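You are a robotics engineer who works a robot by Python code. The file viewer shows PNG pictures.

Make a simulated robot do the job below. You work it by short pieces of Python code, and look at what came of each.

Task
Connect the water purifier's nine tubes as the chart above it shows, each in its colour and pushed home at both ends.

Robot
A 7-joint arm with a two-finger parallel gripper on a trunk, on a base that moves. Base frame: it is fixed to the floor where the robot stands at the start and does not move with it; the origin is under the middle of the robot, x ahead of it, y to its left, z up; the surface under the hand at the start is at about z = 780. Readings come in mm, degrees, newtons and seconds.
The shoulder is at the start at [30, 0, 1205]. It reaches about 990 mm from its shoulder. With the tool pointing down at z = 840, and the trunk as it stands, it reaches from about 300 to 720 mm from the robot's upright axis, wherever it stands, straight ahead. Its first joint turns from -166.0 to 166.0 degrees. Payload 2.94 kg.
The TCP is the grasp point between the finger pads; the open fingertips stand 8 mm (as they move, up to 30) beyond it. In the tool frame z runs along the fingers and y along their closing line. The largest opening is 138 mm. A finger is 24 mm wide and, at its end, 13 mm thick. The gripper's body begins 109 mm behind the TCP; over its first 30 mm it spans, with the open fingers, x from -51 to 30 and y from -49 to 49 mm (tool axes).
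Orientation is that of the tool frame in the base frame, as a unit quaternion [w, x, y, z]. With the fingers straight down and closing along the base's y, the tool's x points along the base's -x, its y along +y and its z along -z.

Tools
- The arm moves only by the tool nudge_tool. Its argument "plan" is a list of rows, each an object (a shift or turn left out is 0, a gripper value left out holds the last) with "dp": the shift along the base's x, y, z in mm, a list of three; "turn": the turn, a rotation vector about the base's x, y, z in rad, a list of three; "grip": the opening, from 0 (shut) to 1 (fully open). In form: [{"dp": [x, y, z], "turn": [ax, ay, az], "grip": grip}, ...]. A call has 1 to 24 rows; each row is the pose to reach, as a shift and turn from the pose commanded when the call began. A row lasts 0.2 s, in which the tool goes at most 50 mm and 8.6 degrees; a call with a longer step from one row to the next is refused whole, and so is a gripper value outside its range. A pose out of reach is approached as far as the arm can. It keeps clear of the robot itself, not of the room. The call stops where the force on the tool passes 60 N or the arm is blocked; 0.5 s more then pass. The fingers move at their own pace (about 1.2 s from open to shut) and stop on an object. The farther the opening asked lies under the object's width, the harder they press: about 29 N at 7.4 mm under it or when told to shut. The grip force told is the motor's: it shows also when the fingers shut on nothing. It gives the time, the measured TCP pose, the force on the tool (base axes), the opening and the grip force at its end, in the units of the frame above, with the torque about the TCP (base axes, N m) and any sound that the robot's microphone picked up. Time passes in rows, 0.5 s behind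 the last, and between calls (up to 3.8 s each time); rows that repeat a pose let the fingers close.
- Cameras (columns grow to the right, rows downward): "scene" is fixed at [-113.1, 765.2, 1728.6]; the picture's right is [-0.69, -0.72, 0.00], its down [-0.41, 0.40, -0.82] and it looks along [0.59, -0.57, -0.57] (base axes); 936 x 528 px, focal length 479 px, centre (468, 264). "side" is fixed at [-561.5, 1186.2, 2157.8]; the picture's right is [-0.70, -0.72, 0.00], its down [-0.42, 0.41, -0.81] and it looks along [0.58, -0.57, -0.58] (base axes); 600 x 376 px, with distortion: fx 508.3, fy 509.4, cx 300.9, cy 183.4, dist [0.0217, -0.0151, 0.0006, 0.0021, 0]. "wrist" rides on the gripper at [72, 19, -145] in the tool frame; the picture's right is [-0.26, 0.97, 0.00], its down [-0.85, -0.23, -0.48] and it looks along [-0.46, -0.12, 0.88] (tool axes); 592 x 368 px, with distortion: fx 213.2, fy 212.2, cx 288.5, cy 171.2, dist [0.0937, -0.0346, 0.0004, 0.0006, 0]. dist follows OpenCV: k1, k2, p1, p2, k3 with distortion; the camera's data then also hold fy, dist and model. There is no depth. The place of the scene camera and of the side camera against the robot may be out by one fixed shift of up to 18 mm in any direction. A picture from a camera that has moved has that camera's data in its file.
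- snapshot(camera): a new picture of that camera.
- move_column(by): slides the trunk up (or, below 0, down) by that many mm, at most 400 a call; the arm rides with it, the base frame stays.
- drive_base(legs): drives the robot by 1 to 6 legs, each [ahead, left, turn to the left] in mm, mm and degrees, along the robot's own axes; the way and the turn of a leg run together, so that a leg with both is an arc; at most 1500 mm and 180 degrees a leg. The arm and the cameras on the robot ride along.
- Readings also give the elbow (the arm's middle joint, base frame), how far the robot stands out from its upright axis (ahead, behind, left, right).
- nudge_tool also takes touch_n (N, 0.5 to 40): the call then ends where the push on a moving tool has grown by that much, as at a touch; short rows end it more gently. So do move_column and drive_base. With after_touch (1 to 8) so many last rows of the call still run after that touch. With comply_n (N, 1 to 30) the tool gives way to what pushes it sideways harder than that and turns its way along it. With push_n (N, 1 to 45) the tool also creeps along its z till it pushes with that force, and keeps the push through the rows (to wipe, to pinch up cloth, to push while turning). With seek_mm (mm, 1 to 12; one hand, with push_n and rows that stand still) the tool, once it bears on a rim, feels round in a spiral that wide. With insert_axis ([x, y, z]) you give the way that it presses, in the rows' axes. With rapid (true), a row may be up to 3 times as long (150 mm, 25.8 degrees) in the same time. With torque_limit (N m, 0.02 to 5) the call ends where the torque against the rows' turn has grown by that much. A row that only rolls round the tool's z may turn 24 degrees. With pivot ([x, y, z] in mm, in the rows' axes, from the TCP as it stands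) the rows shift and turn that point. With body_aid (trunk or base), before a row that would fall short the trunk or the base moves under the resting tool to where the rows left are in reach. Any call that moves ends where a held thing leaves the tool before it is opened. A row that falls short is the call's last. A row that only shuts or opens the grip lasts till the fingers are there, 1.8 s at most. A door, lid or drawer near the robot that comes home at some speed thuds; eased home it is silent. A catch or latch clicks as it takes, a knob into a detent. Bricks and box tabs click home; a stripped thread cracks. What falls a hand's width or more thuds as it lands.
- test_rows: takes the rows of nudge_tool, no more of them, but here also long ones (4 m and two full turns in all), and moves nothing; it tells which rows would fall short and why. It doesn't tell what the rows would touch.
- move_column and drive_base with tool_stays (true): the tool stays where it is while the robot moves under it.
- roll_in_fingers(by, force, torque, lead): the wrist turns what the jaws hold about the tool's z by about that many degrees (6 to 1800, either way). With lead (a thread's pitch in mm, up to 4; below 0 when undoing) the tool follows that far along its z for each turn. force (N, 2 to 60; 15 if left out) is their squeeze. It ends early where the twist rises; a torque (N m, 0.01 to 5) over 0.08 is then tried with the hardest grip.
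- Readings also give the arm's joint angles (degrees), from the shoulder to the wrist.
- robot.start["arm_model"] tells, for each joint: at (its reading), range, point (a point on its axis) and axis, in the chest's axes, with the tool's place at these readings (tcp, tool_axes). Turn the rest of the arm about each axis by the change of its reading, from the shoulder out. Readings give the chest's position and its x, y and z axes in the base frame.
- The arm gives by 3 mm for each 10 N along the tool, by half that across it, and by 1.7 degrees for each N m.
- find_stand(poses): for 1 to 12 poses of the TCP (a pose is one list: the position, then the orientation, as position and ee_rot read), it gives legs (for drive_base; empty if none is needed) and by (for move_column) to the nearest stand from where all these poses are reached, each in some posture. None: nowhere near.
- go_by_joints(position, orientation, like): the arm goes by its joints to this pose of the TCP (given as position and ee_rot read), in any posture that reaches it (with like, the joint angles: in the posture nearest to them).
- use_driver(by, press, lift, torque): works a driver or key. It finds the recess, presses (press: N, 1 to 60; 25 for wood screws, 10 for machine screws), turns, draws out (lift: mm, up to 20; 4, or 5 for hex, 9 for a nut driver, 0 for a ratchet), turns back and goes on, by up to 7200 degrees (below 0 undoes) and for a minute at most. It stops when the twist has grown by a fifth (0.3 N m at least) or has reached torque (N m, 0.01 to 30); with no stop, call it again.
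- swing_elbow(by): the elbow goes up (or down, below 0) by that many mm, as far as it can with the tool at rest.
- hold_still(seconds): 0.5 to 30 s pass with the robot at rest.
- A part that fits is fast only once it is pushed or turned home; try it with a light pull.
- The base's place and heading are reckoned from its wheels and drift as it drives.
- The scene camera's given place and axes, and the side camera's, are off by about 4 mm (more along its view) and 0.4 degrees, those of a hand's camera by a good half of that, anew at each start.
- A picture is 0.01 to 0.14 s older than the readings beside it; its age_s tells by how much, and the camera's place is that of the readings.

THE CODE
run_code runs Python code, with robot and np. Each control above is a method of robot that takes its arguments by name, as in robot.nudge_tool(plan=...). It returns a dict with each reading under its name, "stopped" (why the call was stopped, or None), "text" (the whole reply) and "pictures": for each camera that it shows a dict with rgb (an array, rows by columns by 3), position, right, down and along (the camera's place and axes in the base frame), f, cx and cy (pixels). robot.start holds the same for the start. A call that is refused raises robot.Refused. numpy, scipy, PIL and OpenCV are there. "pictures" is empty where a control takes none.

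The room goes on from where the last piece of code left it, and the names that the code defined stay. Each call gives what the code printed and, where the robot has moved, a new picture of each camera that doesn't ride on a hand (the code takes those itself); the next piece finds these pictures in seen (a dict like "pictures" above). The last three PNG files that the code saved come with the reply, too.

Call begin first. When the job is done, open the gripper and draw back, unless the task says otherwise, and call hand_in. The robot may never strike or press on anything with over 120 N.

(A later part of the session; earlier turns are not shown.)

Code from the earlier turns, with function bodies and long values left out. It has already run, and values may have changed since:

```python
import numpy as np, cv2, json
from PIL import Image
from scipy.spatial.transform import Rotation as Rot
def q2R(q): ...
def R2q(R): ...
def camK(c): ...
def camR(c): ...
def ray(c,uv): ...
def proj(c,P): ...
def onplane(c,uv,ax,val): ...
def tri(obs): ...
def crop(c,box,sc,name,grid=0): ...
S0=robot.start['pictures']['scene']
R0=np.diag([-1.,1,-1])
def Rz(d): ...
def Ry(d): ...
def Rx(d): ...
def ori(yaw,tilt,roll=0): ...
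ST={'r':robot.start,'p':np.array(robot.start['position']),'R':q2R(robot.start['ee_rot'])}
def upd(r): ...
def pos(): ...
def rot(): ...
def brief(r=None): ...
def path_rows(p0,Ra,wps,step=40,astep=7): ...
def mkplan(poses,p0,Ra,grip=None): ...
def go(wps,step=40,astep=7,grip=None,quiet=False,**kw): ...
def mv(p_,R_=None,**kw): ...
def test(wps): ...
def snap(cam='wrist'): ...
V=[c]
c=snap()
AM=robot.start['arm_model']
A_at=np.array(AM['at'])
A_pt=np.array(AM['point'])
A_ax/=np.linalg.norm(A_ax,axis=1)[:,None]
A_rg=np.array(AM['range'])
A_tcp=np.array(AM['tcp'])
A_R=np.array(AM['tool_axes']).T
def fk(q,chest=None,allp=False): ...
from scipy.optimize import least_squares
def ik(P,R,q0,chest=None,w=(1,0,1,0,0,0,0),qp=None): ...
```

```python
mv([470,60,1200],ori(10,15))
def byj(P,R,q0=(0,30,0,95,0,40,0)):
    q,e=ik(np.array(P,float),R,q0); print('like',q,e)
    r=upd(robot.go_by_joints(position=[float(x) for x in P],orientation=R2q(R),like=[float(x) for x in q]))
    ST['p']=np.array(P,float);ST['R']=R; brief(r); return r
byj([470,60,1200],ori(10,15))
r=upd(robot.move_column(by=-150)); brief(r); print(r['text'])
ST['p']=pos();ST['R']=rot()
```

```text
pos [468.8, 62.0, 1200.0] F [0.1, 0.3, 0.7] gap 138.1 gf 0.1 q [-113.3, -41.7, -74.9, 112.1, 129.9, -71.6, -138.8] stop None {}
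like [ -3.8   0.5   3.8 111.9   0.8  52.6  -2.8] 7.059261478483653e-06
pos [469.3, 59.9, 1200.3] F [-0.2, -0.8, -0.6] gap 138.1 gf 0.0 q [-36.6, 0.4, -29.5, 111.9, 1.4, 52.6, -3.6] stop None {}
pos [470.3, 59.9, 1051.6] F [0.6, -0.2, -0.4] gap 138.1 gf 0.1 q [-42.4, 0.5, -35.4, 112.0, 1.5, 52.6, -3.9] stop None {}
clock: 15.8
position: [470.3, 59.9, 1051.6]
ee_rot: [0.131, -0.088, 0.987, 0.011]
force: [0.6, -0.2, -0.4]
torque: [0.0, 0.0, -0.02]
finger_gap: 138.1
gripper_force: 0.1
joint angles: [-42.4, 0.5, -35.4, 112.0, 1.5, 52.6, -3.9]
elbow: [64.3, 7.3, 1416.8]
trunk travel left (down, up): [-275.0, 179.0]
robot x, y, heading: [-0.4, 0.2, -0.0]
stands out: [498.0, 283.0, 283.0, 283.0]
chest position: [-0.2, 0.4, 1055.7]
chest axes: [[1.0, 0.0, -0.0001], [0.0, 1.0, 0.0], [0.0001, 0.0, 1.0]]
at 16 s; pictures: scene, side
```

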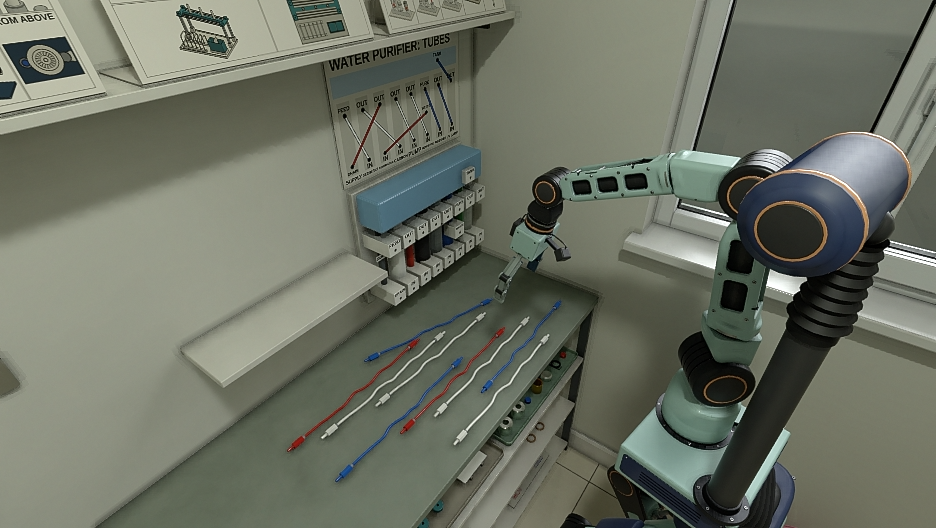

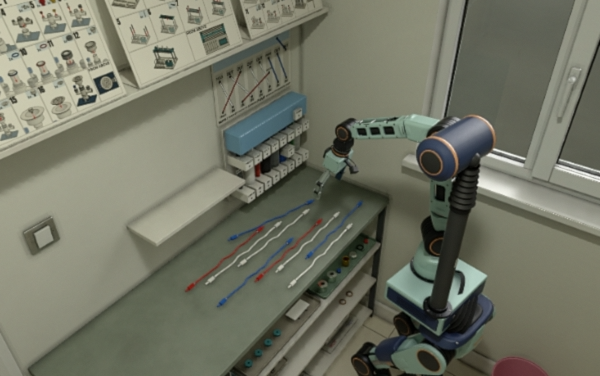

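```python
YAW=10.0
O=np.array([783.,7,0])
def W2B(a,b,z):
    "a: along normal into wall (0 = port faces), b: left, z"
    return O+Rz(YAW)@np.array([a,b,z],float)
def B2W(P): return (np.array(P,float)-O)@Rz(YAW)
V=[]
views=[((-110,100,960),(10,45,0)),((-70,120,930),(10,40,0)),((-70,0,930),(10,40,0)),((-70,-110,930),(10,40,0)),
((-80,-110,1090),(10,40,0)),((-80,-90,1170),(10,45,0)),((-80,0,1090),(10,40,0)),((-80,110,1090),(10,40,0)),((-110,100,1030),(-15,50,0)),((-110,0,1030),(10,55,30)),((-110,0,1030),(10,55,-30)),((-110,-60,1030),(30,50,0)),((-170,0,1000),(10,40,0))]
for w_,o_ in views:
    r=mv(W2B(*w_),ori(*o_))
    if r['stopped']: break
    c=snap(); c['r']=r; V.append(c)
def sheet(cs,name,n=3,sc=1.0,rot180=True):
    ims=[(c['rgb'] if isinstance(c,dict) else c) for c in cs]
    ims=[i[::-1,::-1] if rot180 else i for i in ims]
    while len(ims)%n: ims.append(np.zeros_like(ims[0]))
    a=np.vstack([np.hstack(ims[i:i+n]) for i in range(0,len(ims),n)])
    Image.fromarray(a).resize((int(a.shape[1]*sc),int(a.shape[0]*sc)),Image.BICUBIC).save(name)
sheet(V,'a.png')
```

```text
pos [656.5, 86.9, 960.1] F [0.5, 0.0, -0.8] gap 138.1 gf 0.4 q [-4.2, 22.4, 3.5, 112.1, 38.5, 1.2, -41.0] stop None {}
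pos [692.5, 113.4, 928.3] F [-0.2, -0.3, 1.1] gap 138.1 gf 0.1 q [-20.4, 31.7, -14.0, 100.6, 37.4, 10.8, -33.4] stop None {}
pos [712.8, -5.1, 931.1] F [-0.2, 0.2, -0.3] gap 138.1 gf 0.0 q [3.3, 32.6, -1.1, 97.7, 43.3, 14.4, -52.9] stop None {}
pos [731.7, -114.5, 929.9] F [-1.3, 0.1, 0.6] gap 138.1 gf 0.1 q [17.1, 37.9, 2.3, 88.4, 42.5, 22.5, -60.9] stop None {}
pos [722.5, -114.1, 1087.5] F [0.5, -0.5, -0.7] gap 138.1 gf 0.1 q [10.1, 27.3, -7.8, 78.8, 31.1, 41.1, -43.3] stop None {}
pos [718.3, -94.6, 1167.7] F [-0.3, 0.0, -0.3] gap 138.1 gf 0.2 q [8.5, 21.9, -8.1, 76.1, 29.7, 43.9, -39.2] stop None {}
pos [706.2, -7.7, 1087.1] F [0.2, 0.6, 0.4] gap 138.1 gf 0.1 q [-4.3, 21.4, -11.2, 88.2, 24.5, 33.5, -30.3] stop None {}
pos [687.5, 103.2, 1088.4] F [-0.1, 0.5, 1.3] gap 138.1 gf 0.1 q [-21.1, 19.4, -15.9, 91.2, 12.3, 30.3, -10.0] stop None {}
pos [657.4, 86.8, 1028.2] F [0.2, 0.3, 0.4] gap 138.1 gf 0.0 q [-63.3, 29.1, -57.2, 108.0, -8.3, 11.3, 42.5] stop None {}
pos [674.4, -11.8, 1026.8] F [0.2, 0.2, 0.3] gap 138.1 gf 0.1 q [68.9, 49.3, 74.7, 108.6, -28.3, 7.0, 9.6] stop None {}
pos [673.7, -11.7, 1027.4] F [-0.3, 0.3, -0.1] gap 138.1 gf 0.0 q [-27.5, 19.4, -27.7, 117.8, 17.3, -14.7, -38.8] stop None {}
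pos [684.9, -71.3, 1027.4] F [0.4, 0.6, -0.8] gap 138.1 gf 0.1 q [68.2, 53.0, 77.2, 95.4, -34.1, 28.7, -24.4] stop None {}
pos [616.0, -22.7, 999.4] F [0.6, -0.4, 0.1] gap 138.1 gf 0.2 q [54.7, 22.4, 56.5, 113.9, -29.8, 15.5, 9.1] stop None {}
at 35 s; pictures: scene, side, a.png
```

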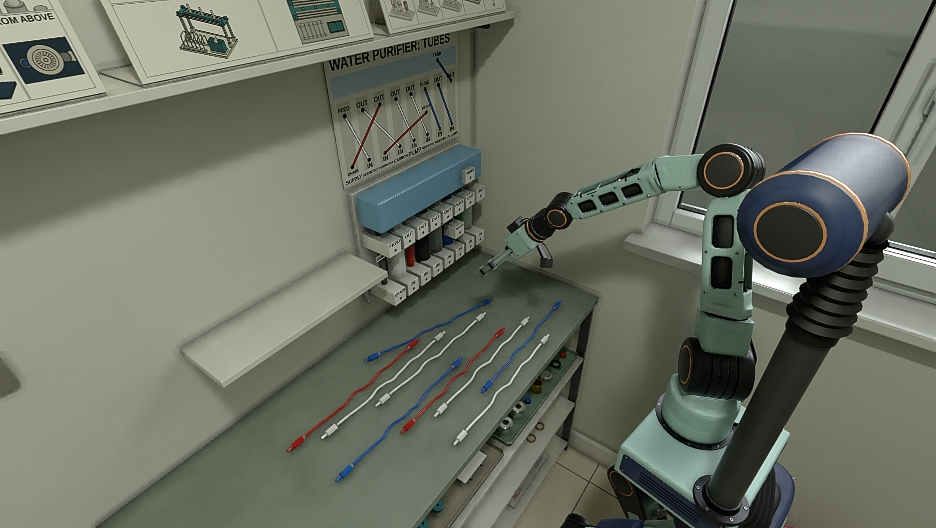

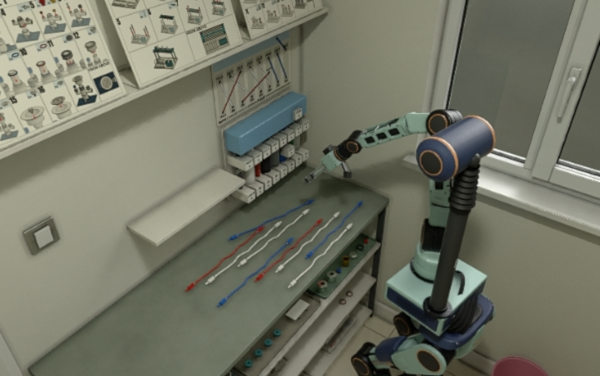

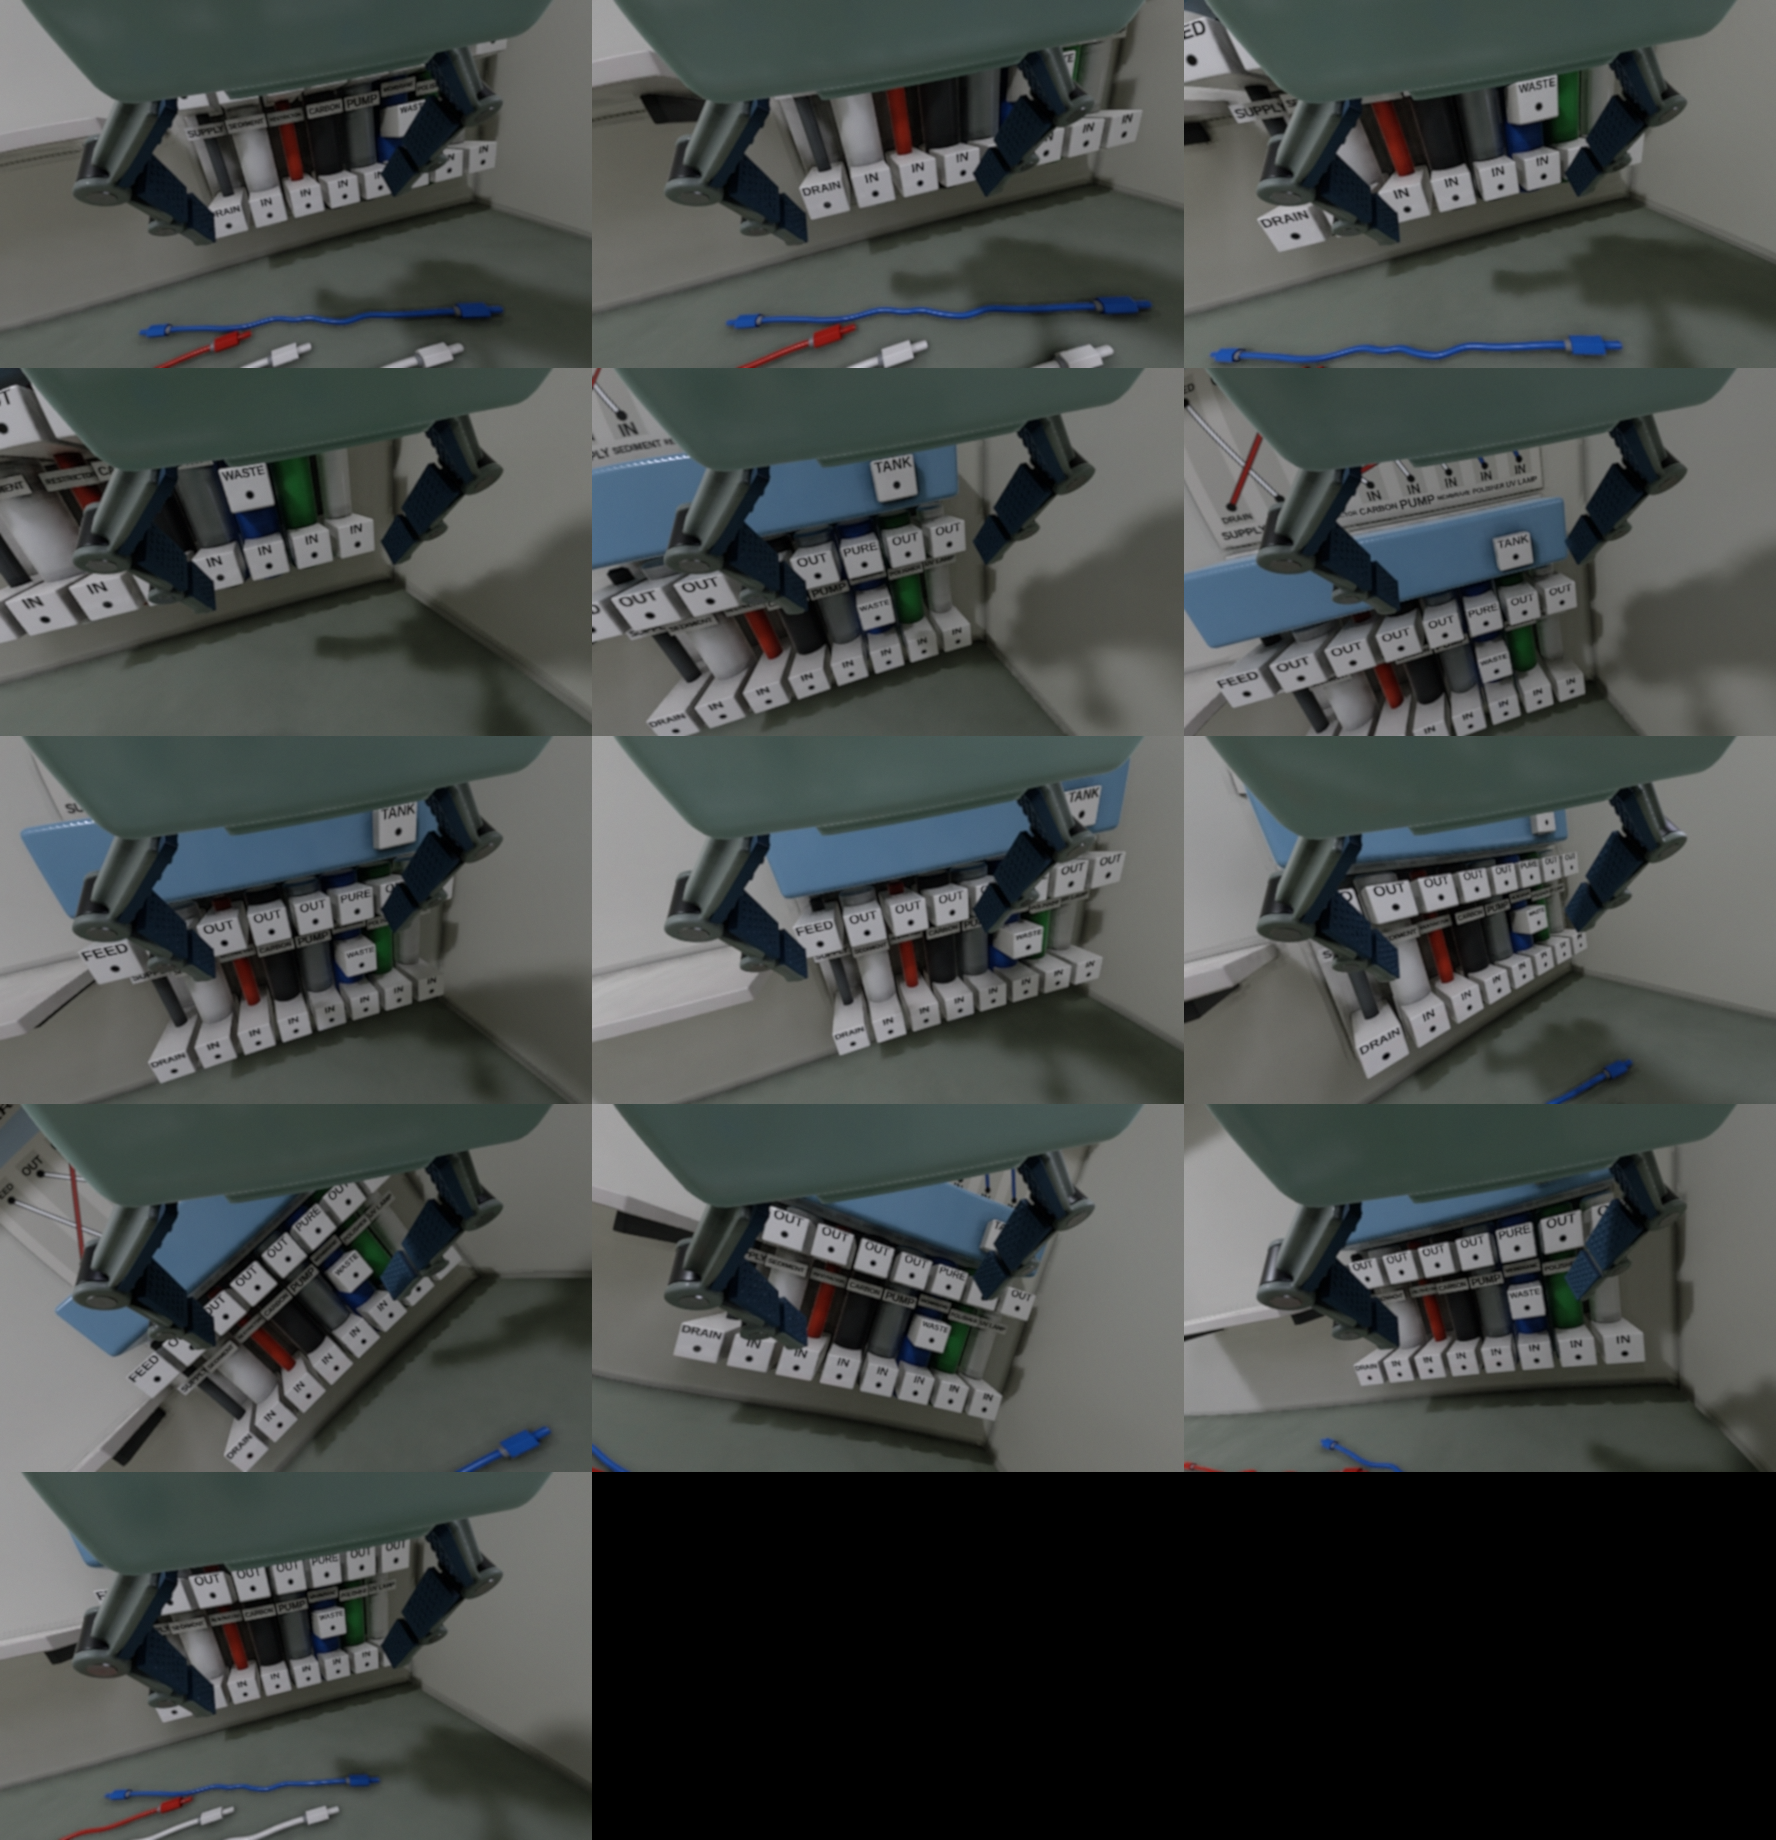

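```python
PW={}
for i in range(8):
    PW['T%d'%(i+1)]=np.array([0,(3.5-i)*53.1,1067.]);PW['B%d'%(i+1)]=np.array([0,(3.5-i)*53.1,910.])
PW['W']=np.array([0,-1.5*53.1,988.]);PW['K']=np.array([0,-2.5*53.1,1150.])
PB={k:W2B(*v) for k,v in PW.items()}
PB['K']=tri([(V[4],(591-(896-592),367-(485-368))),(V[5],(591-(1516-1184),367-(556-368)))])[0]; print(B2W(PB['K']))
def blobs(c):
    g=cv2.cvtColor(c['rgb'],cv2.COLOR_RGB2GRAY).astype(np.float32)
    bg=cv2.morphologyEx(g,cv2.MORPH_CLOSE,cv2.getStructuringElement(cv2.MORPH_ELLIPSE,(15,15)))
    d=(bg-g)/(bg+1)
    n,lab,st,ce=cv2.connectedComponentsWithStats(((d>0.3)&(bg>90)).astype(np.uint8))
    out=[]
    for i in range(1,n):
        x,y,w,h,a=st[i]
        if 5<=a<=130 and a/(w*h)>0.6 and max(w,h)/min(w,h)<2:
            m=cv2.dilate((lab==i).astype(np.uint8),np.ones((3,3)))>0
            ring=(cv2.dilate(m.astype(np.uint8),np.ones((3,3)))>0)&~m
            if d[ring].max()>0.2 or g[ring].min()<0.78*g[ring].mean(): continue
            ys,xs=np.nonzero(m);ww=np.clip(d[m]-0.1,0,1)
            out.append(((xs*ww).sum()/ww.sum(),(ys*ww).sum()/ww.sum(),a))
    return np.array(out)
def match(V,PB,tol,fix=lambda c:c):
    obs=[]
    for j,c in enumerate(V):
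        b=blobs(c)
        for k,P in PB.items():
            u=proj(fix(c),P)[0]; dd=np.linalg.norm(b[:,:2]-u,axis=1)
            if dd.min()<tol: obs.append((j,k,b[dd.argmin(),:2]))
    return obs
obs=match(V,PB,7); print(len(obs))
keys=list(PB)
def fixcam(c,x):
    Rc=camR(c); d=dict(c)
    Rn=Rot.from_rotvec(np.radians(x[3:6])).as_matrix()@Rc
    d['position']=np.array(c['position'])+Rc.T@x[:3]; d['right'],d['down'],d['along']=Rn
    if len(x)>6: d['cx']=c['cx']+x[6]; d['cy']=c['cy']+x[6]
    return d
def ba(obs,nx=6):
    def f(x):
        cs=[fixcam(c,x[:nx]) for c in V]
        Ps=x[nx:].reshape(-1,3)
        return np.r_[np.concatenate([proj(cs[j],Ps[keys.index(k)])[0]-u for j,k,u in obs]),x[:3]/2.5*.4,x[3:6]/.25*.4]
    s=least_squares(f,np.r_[np.zeros(nx),np.concatenate([PB[k] for k in keys])],loss='soft_l1',f_scale=.5)
    return s
s=ba(obs); PB={k:s.x[6:].reshape(-1,3)[i] for i,k in enumerate(keys)}
obs=match(V,PB,2.5,lambda c:fixcam(c,s.x[:6])); print(len(obs))
np.set_printoptions(precision=2)
for nx in (7,6):
    s=ba(obs,nx); print(s.x[:nx],np.sqrt((s.fun**2).mean()))
    PB2={k:s.x[nx:].reshape(-1,3)[i] for i,k in enumerate(keys)}
    for k in keys: print(k,PB2[k],B2W(PB2[k]),sum(o[1]==k for o in obs))
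res=s.fun[:-6].reshape(-1,2)
for j in range(len(V)):
    m=[i for i,o in enumerate(obs) if o[0]==j]; print(j,len(m),res[m].mean(0),res[m].std(0))
```

```text
[  17.9 -140.6 1140.9]
136
155
[ 2.27  0.64  1.87 -0.41  0.17 -0.39 -1.34] 0.6009805406289642
T1 [ 831.28  220.98 1036.97] [  84.7   202.35 1036.97] 1
B1 [762.08 194.11 908.64] [ 11.89 187.9  908.64] 10
T2 [ 773.24  140.54 1063.63] [  13.58  133.2  1063.63] 6
B2 [771.54 141.11 908.28] [ 12.   134.06 908.28] 9
T3 [ 781.99   87.41 1063.55] [  12.97   79.36 1063.55] 10
B3 [780.49  87.95 908.34] [ 11.59  80.15 908.34] 11
T4 [ 791.52   34.46 1063.45] [  13.16   25.56 1063.45] 8
B4 [789.57  35.08 908.24] [ 11.34  26.52 908.24] 10
T5 [ 800.94  -18.65 1063.09] [  13.21  -28.38 1063.09] 8
B5 [799.36 -17.66 908.02] [ 11.83 -27.13 908.02] 12
T6 [ 810.    -71.78 1062.89] [  12.91  -82.27 1062.89] 8
B6 [808.07 -70.68 908.03] [ 11.2  -80.85 908.03] 12
T7 [ 818.96 -124.16 1062.7 ] [  12.64 -135.41 1062.7 ] 7
B7 [ 817.38 -123.54  907.98] [  11.19 -134.53  907.98] 11
T8 [ 829.5  -178.37 1062.11] [  13.61 -190.63 1062.11] 6
B8 [ 826.49 -176.14  907.97] [  11.03 -187.91  907.97] 10
W [808.95 -70.96 985.46] [ 12.02 -81.28 985.46] 11
K [ 820.56 -125.51 1142.36] [  13.98 -137.02 1142.36] 5
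[ 3.54  1.4   1.93 -0.25  0.07 -0.39] 0.6082471749425317
T1 [ 812.34  213.18 1044.21] [  64.7   197.96 1044.21] 1
B1 [761.97 194.16 908.5 ] [ 11.79 187.97 908.5 ] 10
T2 [ 773.22  140.86 1063.58] [  13.61  133.53 1063.58] 6
B2 [771.17 141.06 908.44] [ 11.63 134.08 908.44] 9
T3 [ 781.42   87.45 1063.62] [  12.41   79.5  1063.62] 10
B3 [780.15  88.01 908.43] [ 11.26  80.27 908.43] 11
T4 [ 791.47   34.57 1063.31] [  13.13   25.68 1063.31] 8
B4 [789.59  35.15 908.08] [ 11.38  26.58 908.08] 10
T5 [ 800.77  -18.61 1062.92] [  13.05  -28.3  1062.92] 8
B5 [799.32 -17.59 907.84] [ 11.8  -27.05 907.84] 12
T6 [ 809.76  -71.73 1062.71] [  12.68  -82.18 1062.71] 8
B6 [808.18 -70.61 907.76] [ 11.32 -80.8  907.76] 12
T7 [ 819.05 -124.11 1062.48] [  12.74 -135.38 1062.48] 7
B7 [ 817.57 -123.5   907.63] [  11.39 -134.52  907.63] 11
T8 [ 829.65 -178.4  1061.74] [  13.75 -190.68 1061.74] 6
B8 [ 826.67 -175.99  907.68] [  11.23 -187.79  907.68] 10
W [808.71 -70.79 985.35] [ 11.81 -81.07 985.35] 11
K [ 820.38 -125.26 1142.22] [  13.84 -136.74 1142.22] 5
0 7 [-1.39 -0.27] [0.15 0.07]
1 7 [0.8 0.2] [0.11 0.31]
2 6 [-0.15 -0.26] [0.43 0.26]
3 8 [-0.4  -0.65] [0.18 0.17]
4 15 [0.8  0.44] [0.42 0.29]
5 13 [-0.27 -0.82] [0.36 0.27]
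6 14 [ 0.55 -0.06] [0.38 0.34]
7 16 [-0.01 -0.21] [0.34 0.27]
8 17 [-0.06  0.29] [0.23 0.2 ]
9 12 [0.04 0.34] [0.14 0.08]
10 15 [0.07 0.56] [0.29 0.43]
11 14 [-1.48 -0.13] [0.33 0.09]
12 11 [ 0.39 -0.02] [0.19 0.2 ]
at 35 s; pictures: none, as the robot has not moved
```

```python
def grid(g):
    ox,oy,yaw,pit,zb,zt,zw,zk,ak,bk=g
    R=Rz(yaw);o=np.array([ox,oy,0]);D={}
    for i in range(8):
        D['T%d'%(i+1)]=o+R@[0,(3.5-i)*pit,zt];D['B%d'%(i+1)]=o+R@[0,(3.5-i)*pit,zb]
    D['W']=o+R@[0,-1.5*pit,zw];D['K']=o+R@[ak,-2.5*pit+bk,zk]
    return D
g0=[795,9,10,53.7,908,1063,985.5,1142,0,0]
xc=s.x[:6]
obs=match(V,grid(g0),3.5,lambda c:fixcam(c,xc)); print(len(obs))
def pert(c,e):
    d=dict(c);T=np.array(c['r']['position']);R=Rot.from_rotvec(np.radians(e[3:])).as_matrix()
    d['position']=T+R@(np.array(c['position'])-T)+e[:3]
    d['right'],d['down'],d['along']=camR(c)@R.T; return d
byv={j:[(k,u) for jj,k,u in obs if jj==j] for j in range(len(V))}
def f(x):
    D=grid(x[:10]);E=x[16:].reshape(-1,6);out=[]
    for j,c in enumerate(V):
        cc=fixcam(pert(c,E[j]),x[10:16])
        out.append(((proj(cc,[D[k] for k,u in byv[j]])-np.array([u for k,u in byv[j]]))/0.15).ravel())
    return np.r_[np.concatenate(out),x[10:13]/2,x[13:16]/.25,(E/np.array([.6,.6,.6,.15,.15,.15])).ravel()]
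s2=least_squares(f,np.r_[g0,np.zeros(6+6*len(V))],loss='soft_l1',f_scale=2)
print(s2.x[:16]); print(np.sqrt(np.diag(np.linalg.inv(s2.jac.T@s2.jac)))[:16]); print(s2.x[16:].reshape(-1,6)); print(np.sqrt((s2.fun[:2*len(obs)]**2).mean())*.15)
```

```text
159
[ 794.56    8.28   10.17   53.76  907.94 1063.31  985.62 1142.95   -0.07    0.07    2.52    0.09    1.63    0.01   -0.1    -0.13]
[1.08 0.73 0.11 0.1  0.82 0.8  0.8  0.84 0.26 0.18 0.85 0.8  1.13 0.05 0.11 0.05]
[[ 0.35 -1.66 -1.03  0.01  0.1  -0.15]
 [ 0.23  0.56 -0.22 -0.09 -0.    0.03]
 [-0.62 -0.61  0.28  0.02  0.07  0.01]
 [ 0.22 -0.8  -0.38  0.09 -0.09  0.  ]
 [-0.18  1.09  1.54  0.03 -0.    0.04]
 [-1.64  0.44  0.02  0.04  0.03  0.02]
 [ 0.69  0.87 -0.64  0.07 -0.05  0.03]
 [-1.88  0.82  0.   -0.03 -0.01 -0.06]
 [ 0.17 -0.7   0.1   0.05 -0.05  0.03]
 [-0.03 -0.11  0.52 -0.01 -0.    0.04]
 [ 0.81  0.54  0.59 -0.09 -0.04  0.04]
 [-0.1  -1.45 -0.09 -0.07  0.06 -0.1 ]
 [ 0.73  0.22 -0.34 -0.03 -0.05  0.04]]
0.04125778291040233
at 35 s; pictures: none, as the robot has not moved
```

```python
G=s2.x[:10].copy();XC=s2.x[10:16].copy()
O=np.array([G[0],G[1],0]);YAW=float(G[2]);PB=grid(G);PW={k:B2W(v) for k,v in PB.items()}
def snap(cam='wrist'):
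    c=robot.snapshot(camera=cam)['pictures'][cam]
    if cam=='wrist':
        c=fixcam(c,XC); c['r']=ST['r']
    return c
def ortho(c,z,ar,br,res=1.0):
    "image: up = +a, left = +b"
    aa=np.arange(ar[1],ar[0],-res);bb=np.arange(br[1],br[0],-res)
    Bm,Am=np.meshgrid(bb,aa)
    P=np.stack([Am,Bm,np.full_like(Am,z)],-1).reshape(-1,3)@Rz(YAW).T+O
    Q=(P-np.array(c['position']))@camR(c).T
    K,d=camK(c);x=Q[:,0]/Q[:,2];y=Q[:,1]/Q[:,2];r2=x*x+y*y;k=1+d[0]*r2+d[1]*r2*r2
    u=K[0,0]*(x*k+2*d[2]*x*y+d[3]*(r2+2*x*x))+K[0,2];v=K[1,1]*(y*k+d[2]*(r2+2*y*y)+2*d[3]*x*y)+K[1,2]
    bad=(Q[:,2]<1)|(r2>3);u[bad]=-9;v[bad]=-9
    return cv2.remap(c['rgb'],u.reshape(Am.shape).astype(np.float32),v.reshape(Am.shape).astype(np.float32),cv2.INTER_CUBIC)
def gridded(im,ar,br,res,g=50):
    im=im.copy()
    for a in np.arange(np.ceil(ar[0]/g)*g,ar[1],g):
        y=int(round((ar[1]-a)/res)); cv2.line(im,(0,y),(10,y),(255,255,0),1); cv2.putText(im,str(int(a)),(12,y+4),0,.4,(255,255,0),1)
        for b in np.arange(np.ceil(br[0]/g)*g,br[1],g): cv2.circle(im,(int(round((br[1]-b)/res)),y),1,(255,255,0),-1)
    for b in np.arange(np.ceil(br[0]/g)*g,br[1],g):
        x=int(round((br[1]-b)/res)); cv2.line(im,(x,0),(x,10),(255,255,0),1); cv2.putText(im,str(int(b)),(x-12,22),0,.4,(255,255,0),1)
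    return im
def showortho(c,name,z=787,ar=(-450,130),br=(-330,680),res=.7,g=50):
    Image.fromarray(gridded(ortho(c,z,ar,br,res),ar,br,res,g)).save(name)
mv(W2B(-200,0,960),ori(10,15)); 
r=upd(robot.swing_elbow(by=100)); brief()
T1=snap()
mv(W2B(-220,300,960),ori(10,0)); T2=snap()
showortho(T1,'a.png');showortho(T2,'b.png');showortho(S0,'c.png')
```

```text
pos [598.1, -27.3, 959.6] F [0.0, 0.3, 0.1] gap 138.1 gf 0.0 q [40.9, 33.0, 50.3, 95.7, -30.1, 49.8, 8.6] stop None {}
pos [598.6, -27.2, 959.2] F [-0.5, 0.4, -0.4] gap 138.1 gf 0.1 q [27.8, 27.4, 30.8, 95.6, -14.8, 46.3, -2.6] stop None {}
pos [523.1, 264.5, 958.1] F [-0.2, 0.1, -0.3] gap 138.1 gf 0.1 q [-8.0, 36.4, 31.2, 80.2, -19.3, 68.7, 31.5] stop None {}
at 40 s; pictures: scene, side, a.png, b.png, c.png
```

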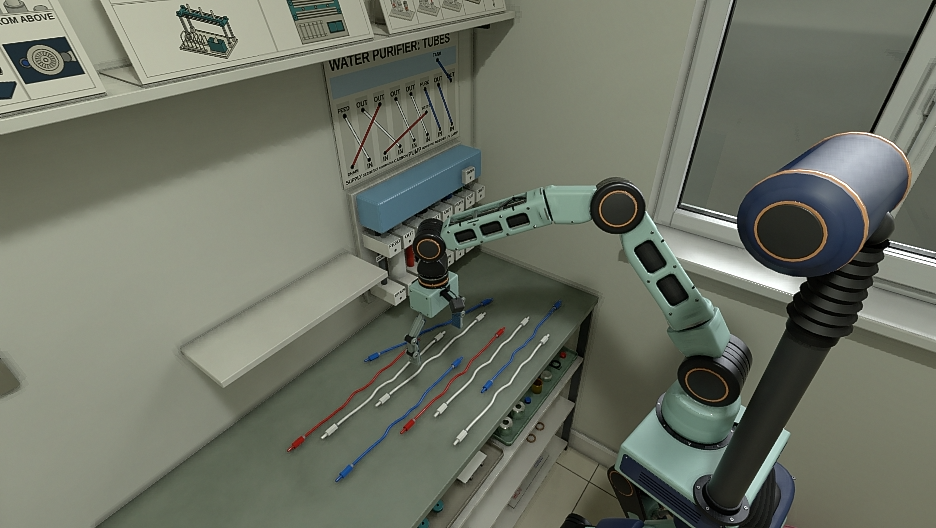

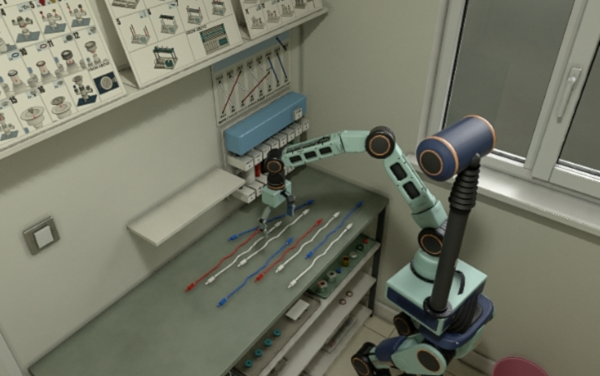

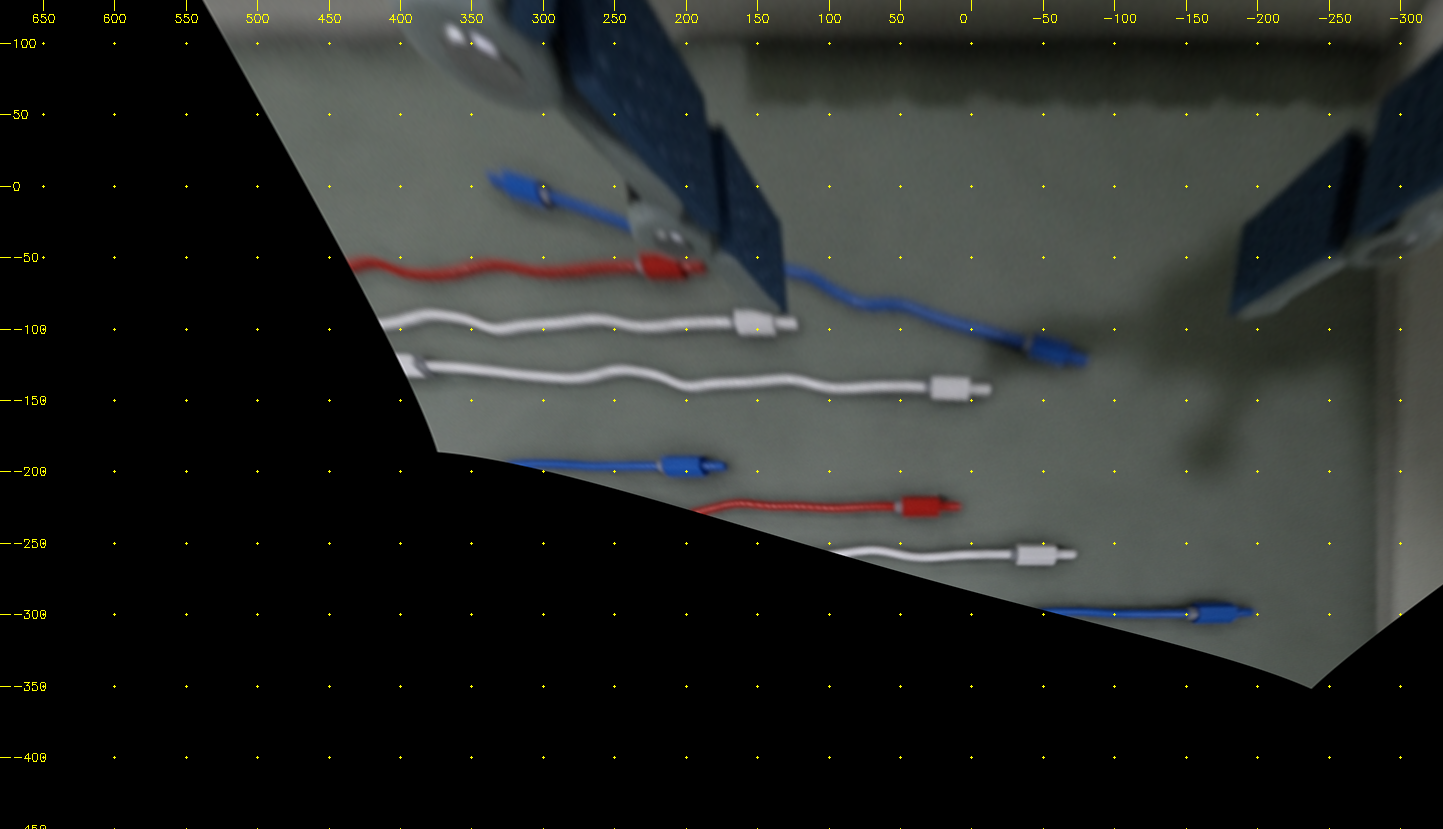

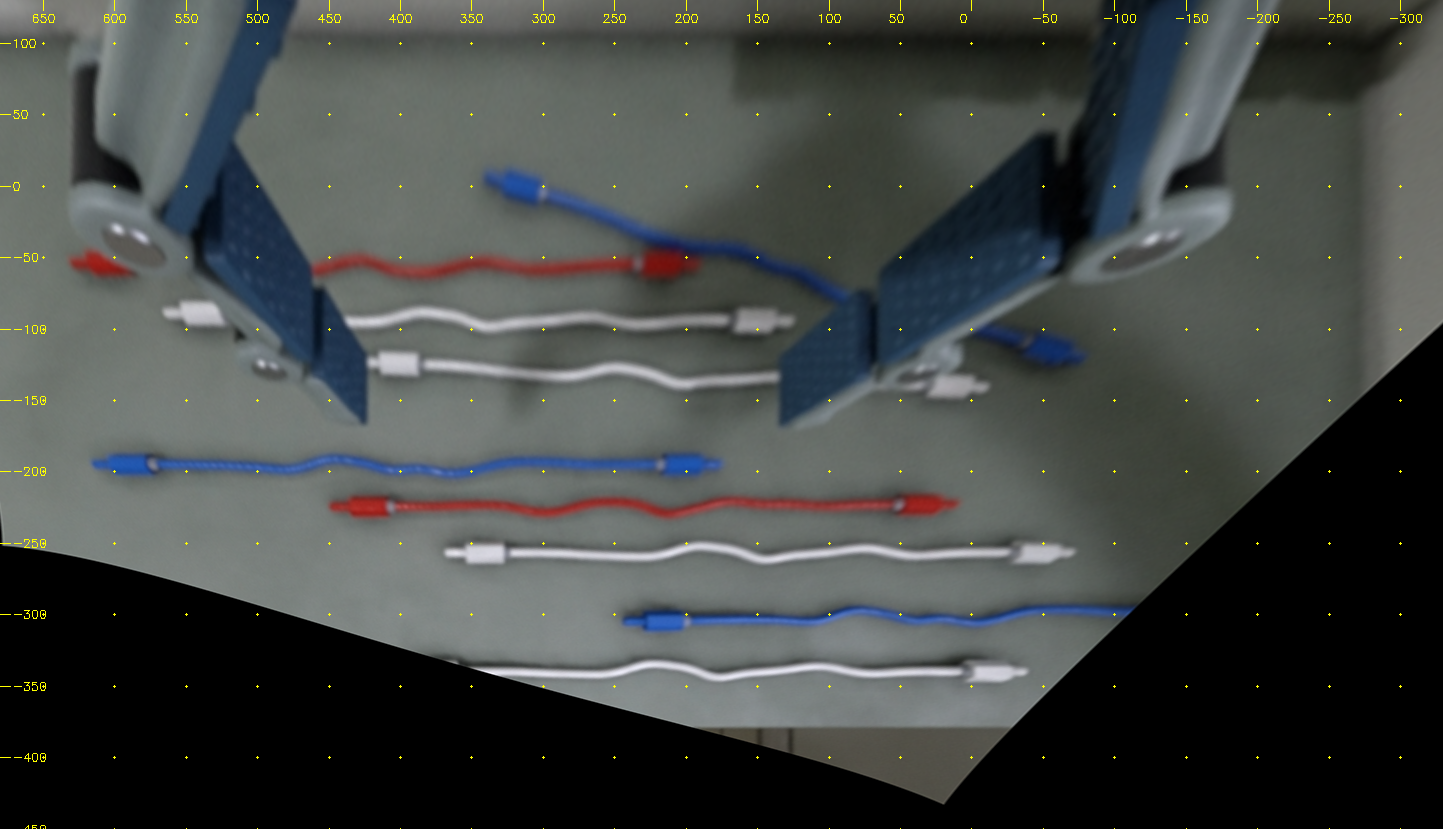

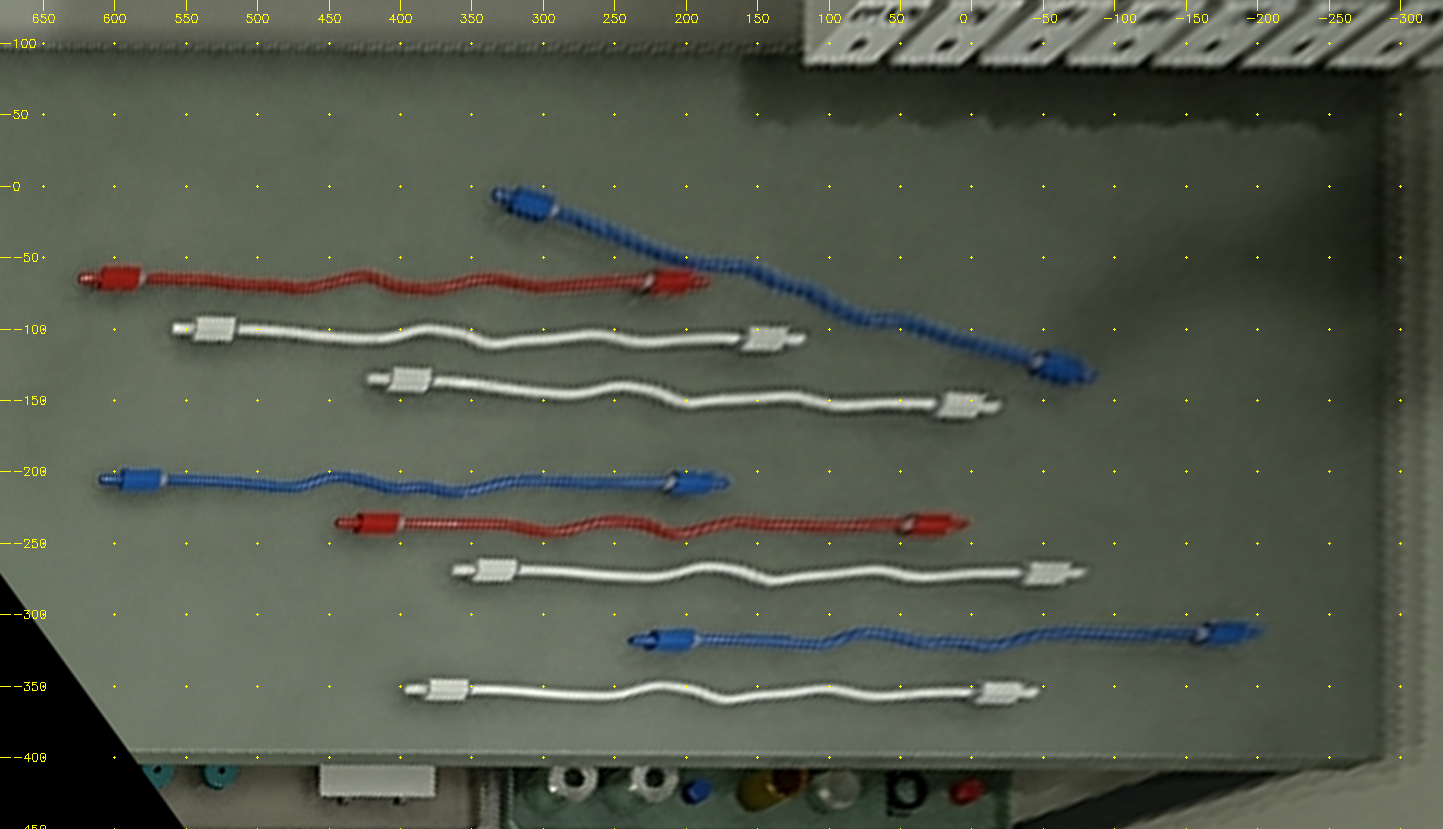

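```python
def setgrip(g,n=2):
    r=upd(robot.nudge_tool(plan=[{'grip':float(g)}]*n)); return r
def oW(yaw,tilt,roll=0): return ori(YAW+yaw,tilt,roll)
mv(W2B(-290,500,860),oW(0,0),grip=0.095)
setgrip(.095);brief()
F13=snap()
def touch(dv,n=3,step=2,**kw):
    dv=np.array(dv,float);k=int(min(24,np.ceil(np.linalg.norm(dv)/step)))
    r=upd(robot.nudge_tool(plan=[{'dp':[float(x) for x in dv*(i+1)/k]} for i in range(k)],touch_n=n,**kw))
    if r['stopped']: ST['p']=pos()
    else: ST['p']=ST['p']+dv
    brief(r); return r
mv(W2B(-290,500,830))
r=touch([0,0,-40],2); print(r['text'])
Image.fromarray(F13['rgb'][::-1,::-1]).resize((1480,920),Image.BICUBIC).save('a.png')
```

```text
pos [422.0, 449.7, 858.3] F [0.4, -0.1, 0.4] gap 13.0 gf 0.0 q [-31.7, 48.7, 29.1, 75.9, -24.9, 61.8, 54.4] stop None {}
pos [421.9, 449.6, 858.5] F [0.7, 0.6, 0.0] gap 13.0 gf 0.1 q [-31.5, 48.6, 29.2, 76.2, -24.7, 61.5, 54.3] stop None {}
pos [422.7, 447.5, 828.4] F [-0.5, 0.2, 1.3] gap 13.0 gf 0.0 q [-32.2, 50.9, 28.0, 77.0, -25.5, 58.4, 54.9] stop None {}
pos [420.7, 449.9, 808.1] F [-0.1, 0.3, -0.1] gap 13.0 gf 0.1 q [-32.7, 52.4, 27.2, 77.7, -26.0, 56.2, 55.3] stop stopped in row 12: the force on the tool changed by as much as was asked; the commanded pose now lies on the row's line, as far along as the tool got {}
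clock: 45.6
position: [420.7, 449.9, 808.1]
ee_rot: [0.001, -0.087, 0.996, -0.001]
force: [-0.1, 0.3, -0.1]
torque: [-0.02, 0.01, 0.01]
finger_gap: 13.0
gripper_force: 0.1
joint angles: [-32.7, 52.4, 27.2, 77.7, -26.0, 56.2, 55.3]
elbow: [276.8, 178.2, 1251.7]
joints allow a turn about the tool's z of: [160.0, -250.0]
trunk travel left (down, up): [-275.0, 179.0]
robot x, y, heading: [-0.4, 0.2, -0.0]
stands out: [473.0, 283.0, 502.0, 283.0]
chest position: [0.0, -1.0, 1053.3]
chest axes: [[1.0, 0.0, 0.0], [0.0, 1.0, 0.0], [0.0, 0.0, 1.0]]
stopped in row 12: the force on the tool changed by as much as was asked; the commanded pose now lies on the row's line, as far along as the tool got
at 46 s; pictures: scene, side, a.png
```

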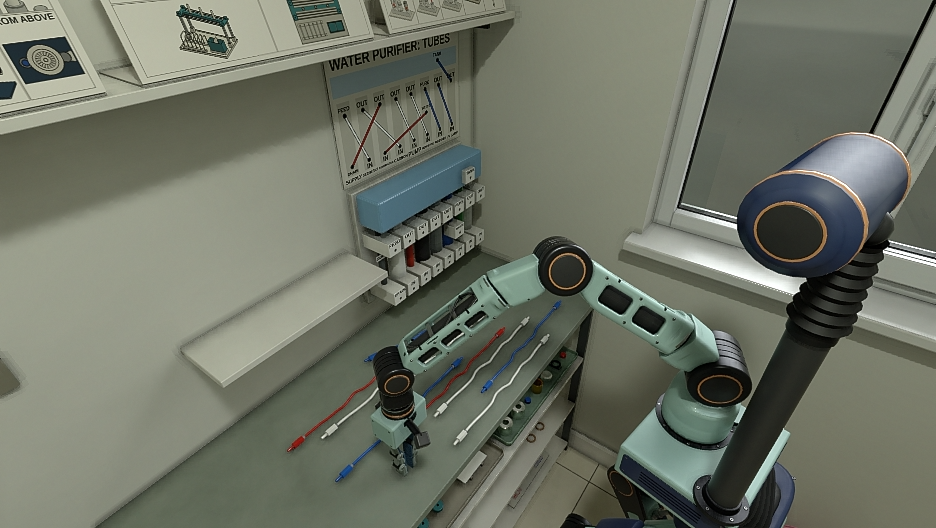

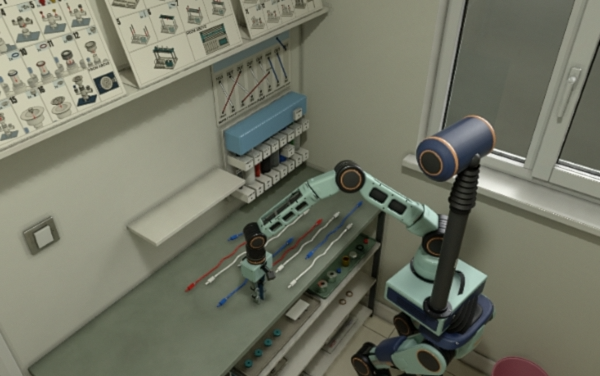

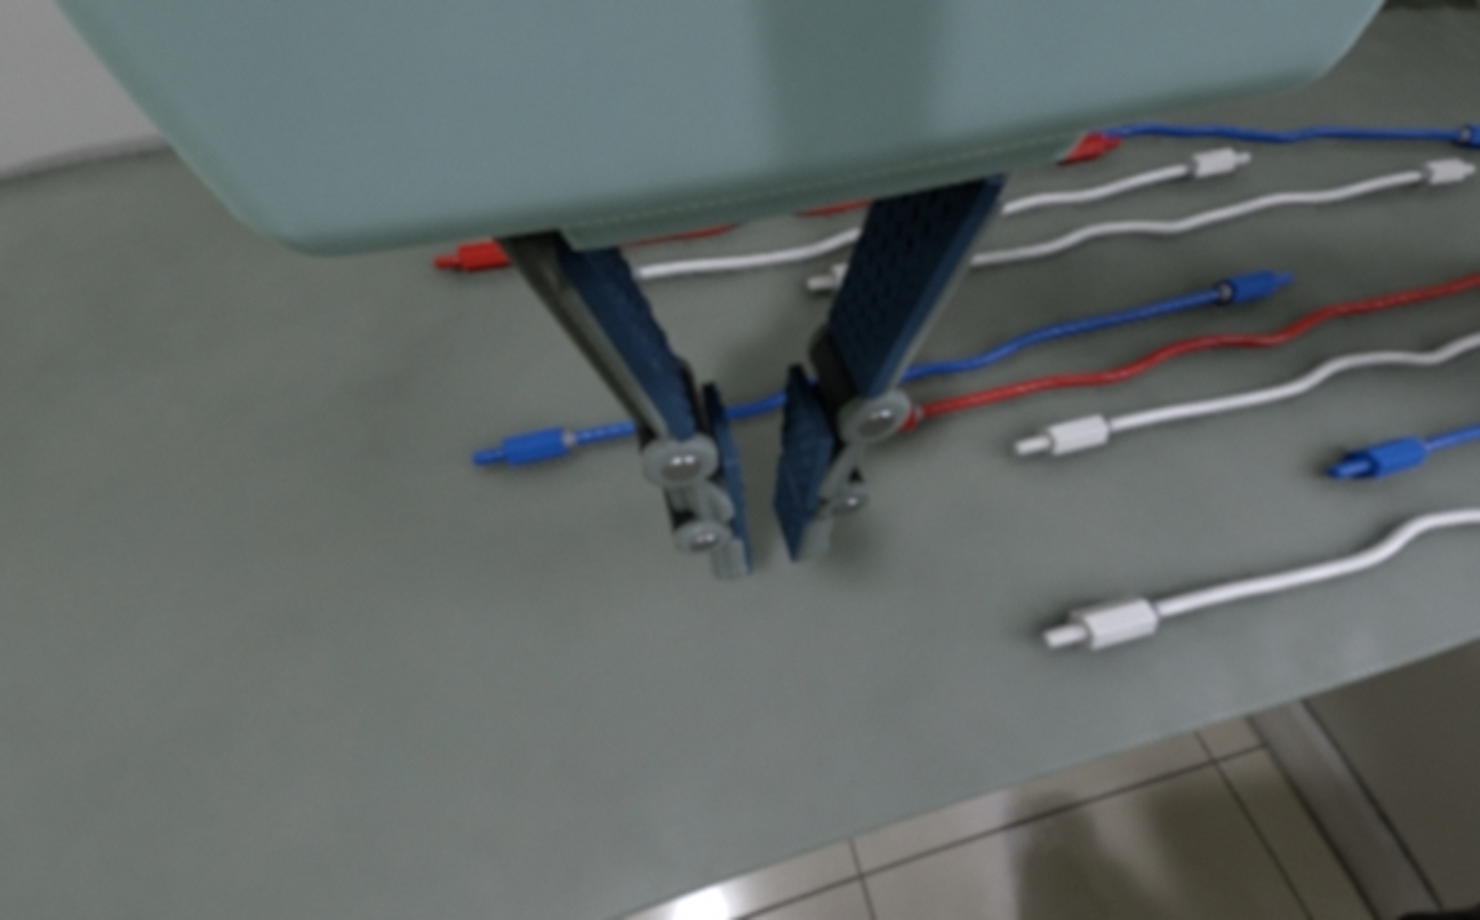

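```python
def touch(dv,n=3,step=2,quiet=False,**kw):
    dv=np.array(dv,float);k=int(min(24,np.ceil(np.linalg.norm(dv)/step)));u=dv/np.linalg.norm(dv)
    r=upd(robot.nudge_tool(plan=[{'dp':[float(x) for x in dv*(i+1)/k]} for i in range(k)],touch_n=n,**kw))
    if r['stopped']: ST['p']=ST['p']+u*np.dot(pos()-ST['p'],u)
    else: ST['p']=ST['p']+dv
    if not quiet: brief(r)
    return r
ST['p']=np.r_[W2B(-290,500,0)[:2],808.1]
r=touch([0,0,-6],5,1)
mv(ST['p']+[0,0,30]); mv(W2B(-300,500,830),oW(0,35))
r=touch([0,0,-30],3,1.5)
r=touch([0,0,-6],5,1)
c=snap(); 
mv(ST['p']+[0,0,20]); setgrip(.2); r=touch([0,0,-26],3,1.5)
c2=snap()
mv(ST['p']+[0,0,60])
sheet([c,c2],'a.png',1,2)
```

```text
pos [420.9, 450.3, 808.1] F [1.3, -0.4, 0.5] gap 13.0 gf 0.1 q [-32.7, 52.4, 27.1, 77.5, -25.9, 56.2, 55.3] stop stopped in row 4: the force on the tool changed by as much as was asked; the commanded pose now lies on the row's line, as far along as the tool got {}
pos [419.8, 449.7, 838.7] F [-0.7, -0.5, -0.4] gap 13.0 gf 0.1 q [-32.3, 49.8, 27.8, 77.1, -24.7, 59.1, 54.5] stop None {}
pos [410.3, 446.7, 830.1] F [-0.5, 0.3, 0.6] gap 13.0 gf 0.0 q [-65.4, 37.7, -5.0, 107.1, -63.9, 26.4, 108.3] stop None {}
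pos [410.1, 447.3, 809.7] F [-1.8, -0.7, 0.6] gap 13.0 gf 0.0 q [-66.9, 40.3, -6.9, 106.9, -66.3, 24.5, 112.0] stop stopped in row 15: the force on the tool changed by as much as was asked; the commanded pose now lies on the row's line, as far along as the tool got {}
pos [409.9, 447.2, 809.7] F [0.4, 0.0, 0.6] gap 13.0 gf 0.0 q [-66.9, 40.2, -6.9, 106.9, -66.2, 24.5, 112.0] stop stopped in row 4: the force on the tool changed by as much as was asked; the commanded pose now lies on the row's line, as far along as the tool got {}
pos [411.4, 447.0, 829.8] F [-0.2, 0.0, -0.1] gap 13.0 gf 0.1 q [-65.6, 37.8, -5.2, 107.0, -63.7, 26.3, 108.2] stop None {}
pos [410.7, 447.0, 810.7] F [-0.2, 0.6, 0.0] gap 27.1 gf 0.0 q [-67.1, 40.1, -7.0, 106.9, -65.9, 24.6, 111.7] stop stopped in row 15: the force on the tool changed by as much as was asked; the commanded pose now lies on the row's line, as far along as the tool got {}
pos [412.3, 448.7, 871.4] F [0.3, 0.4, 0.8] gap 27.1 gf 0.0 q [-62.8, 32.9, -1.7, 106.4, -57.8, 30.4, 99.9] stop None {}
at 60 s; pictures: scene, side, a.png
```

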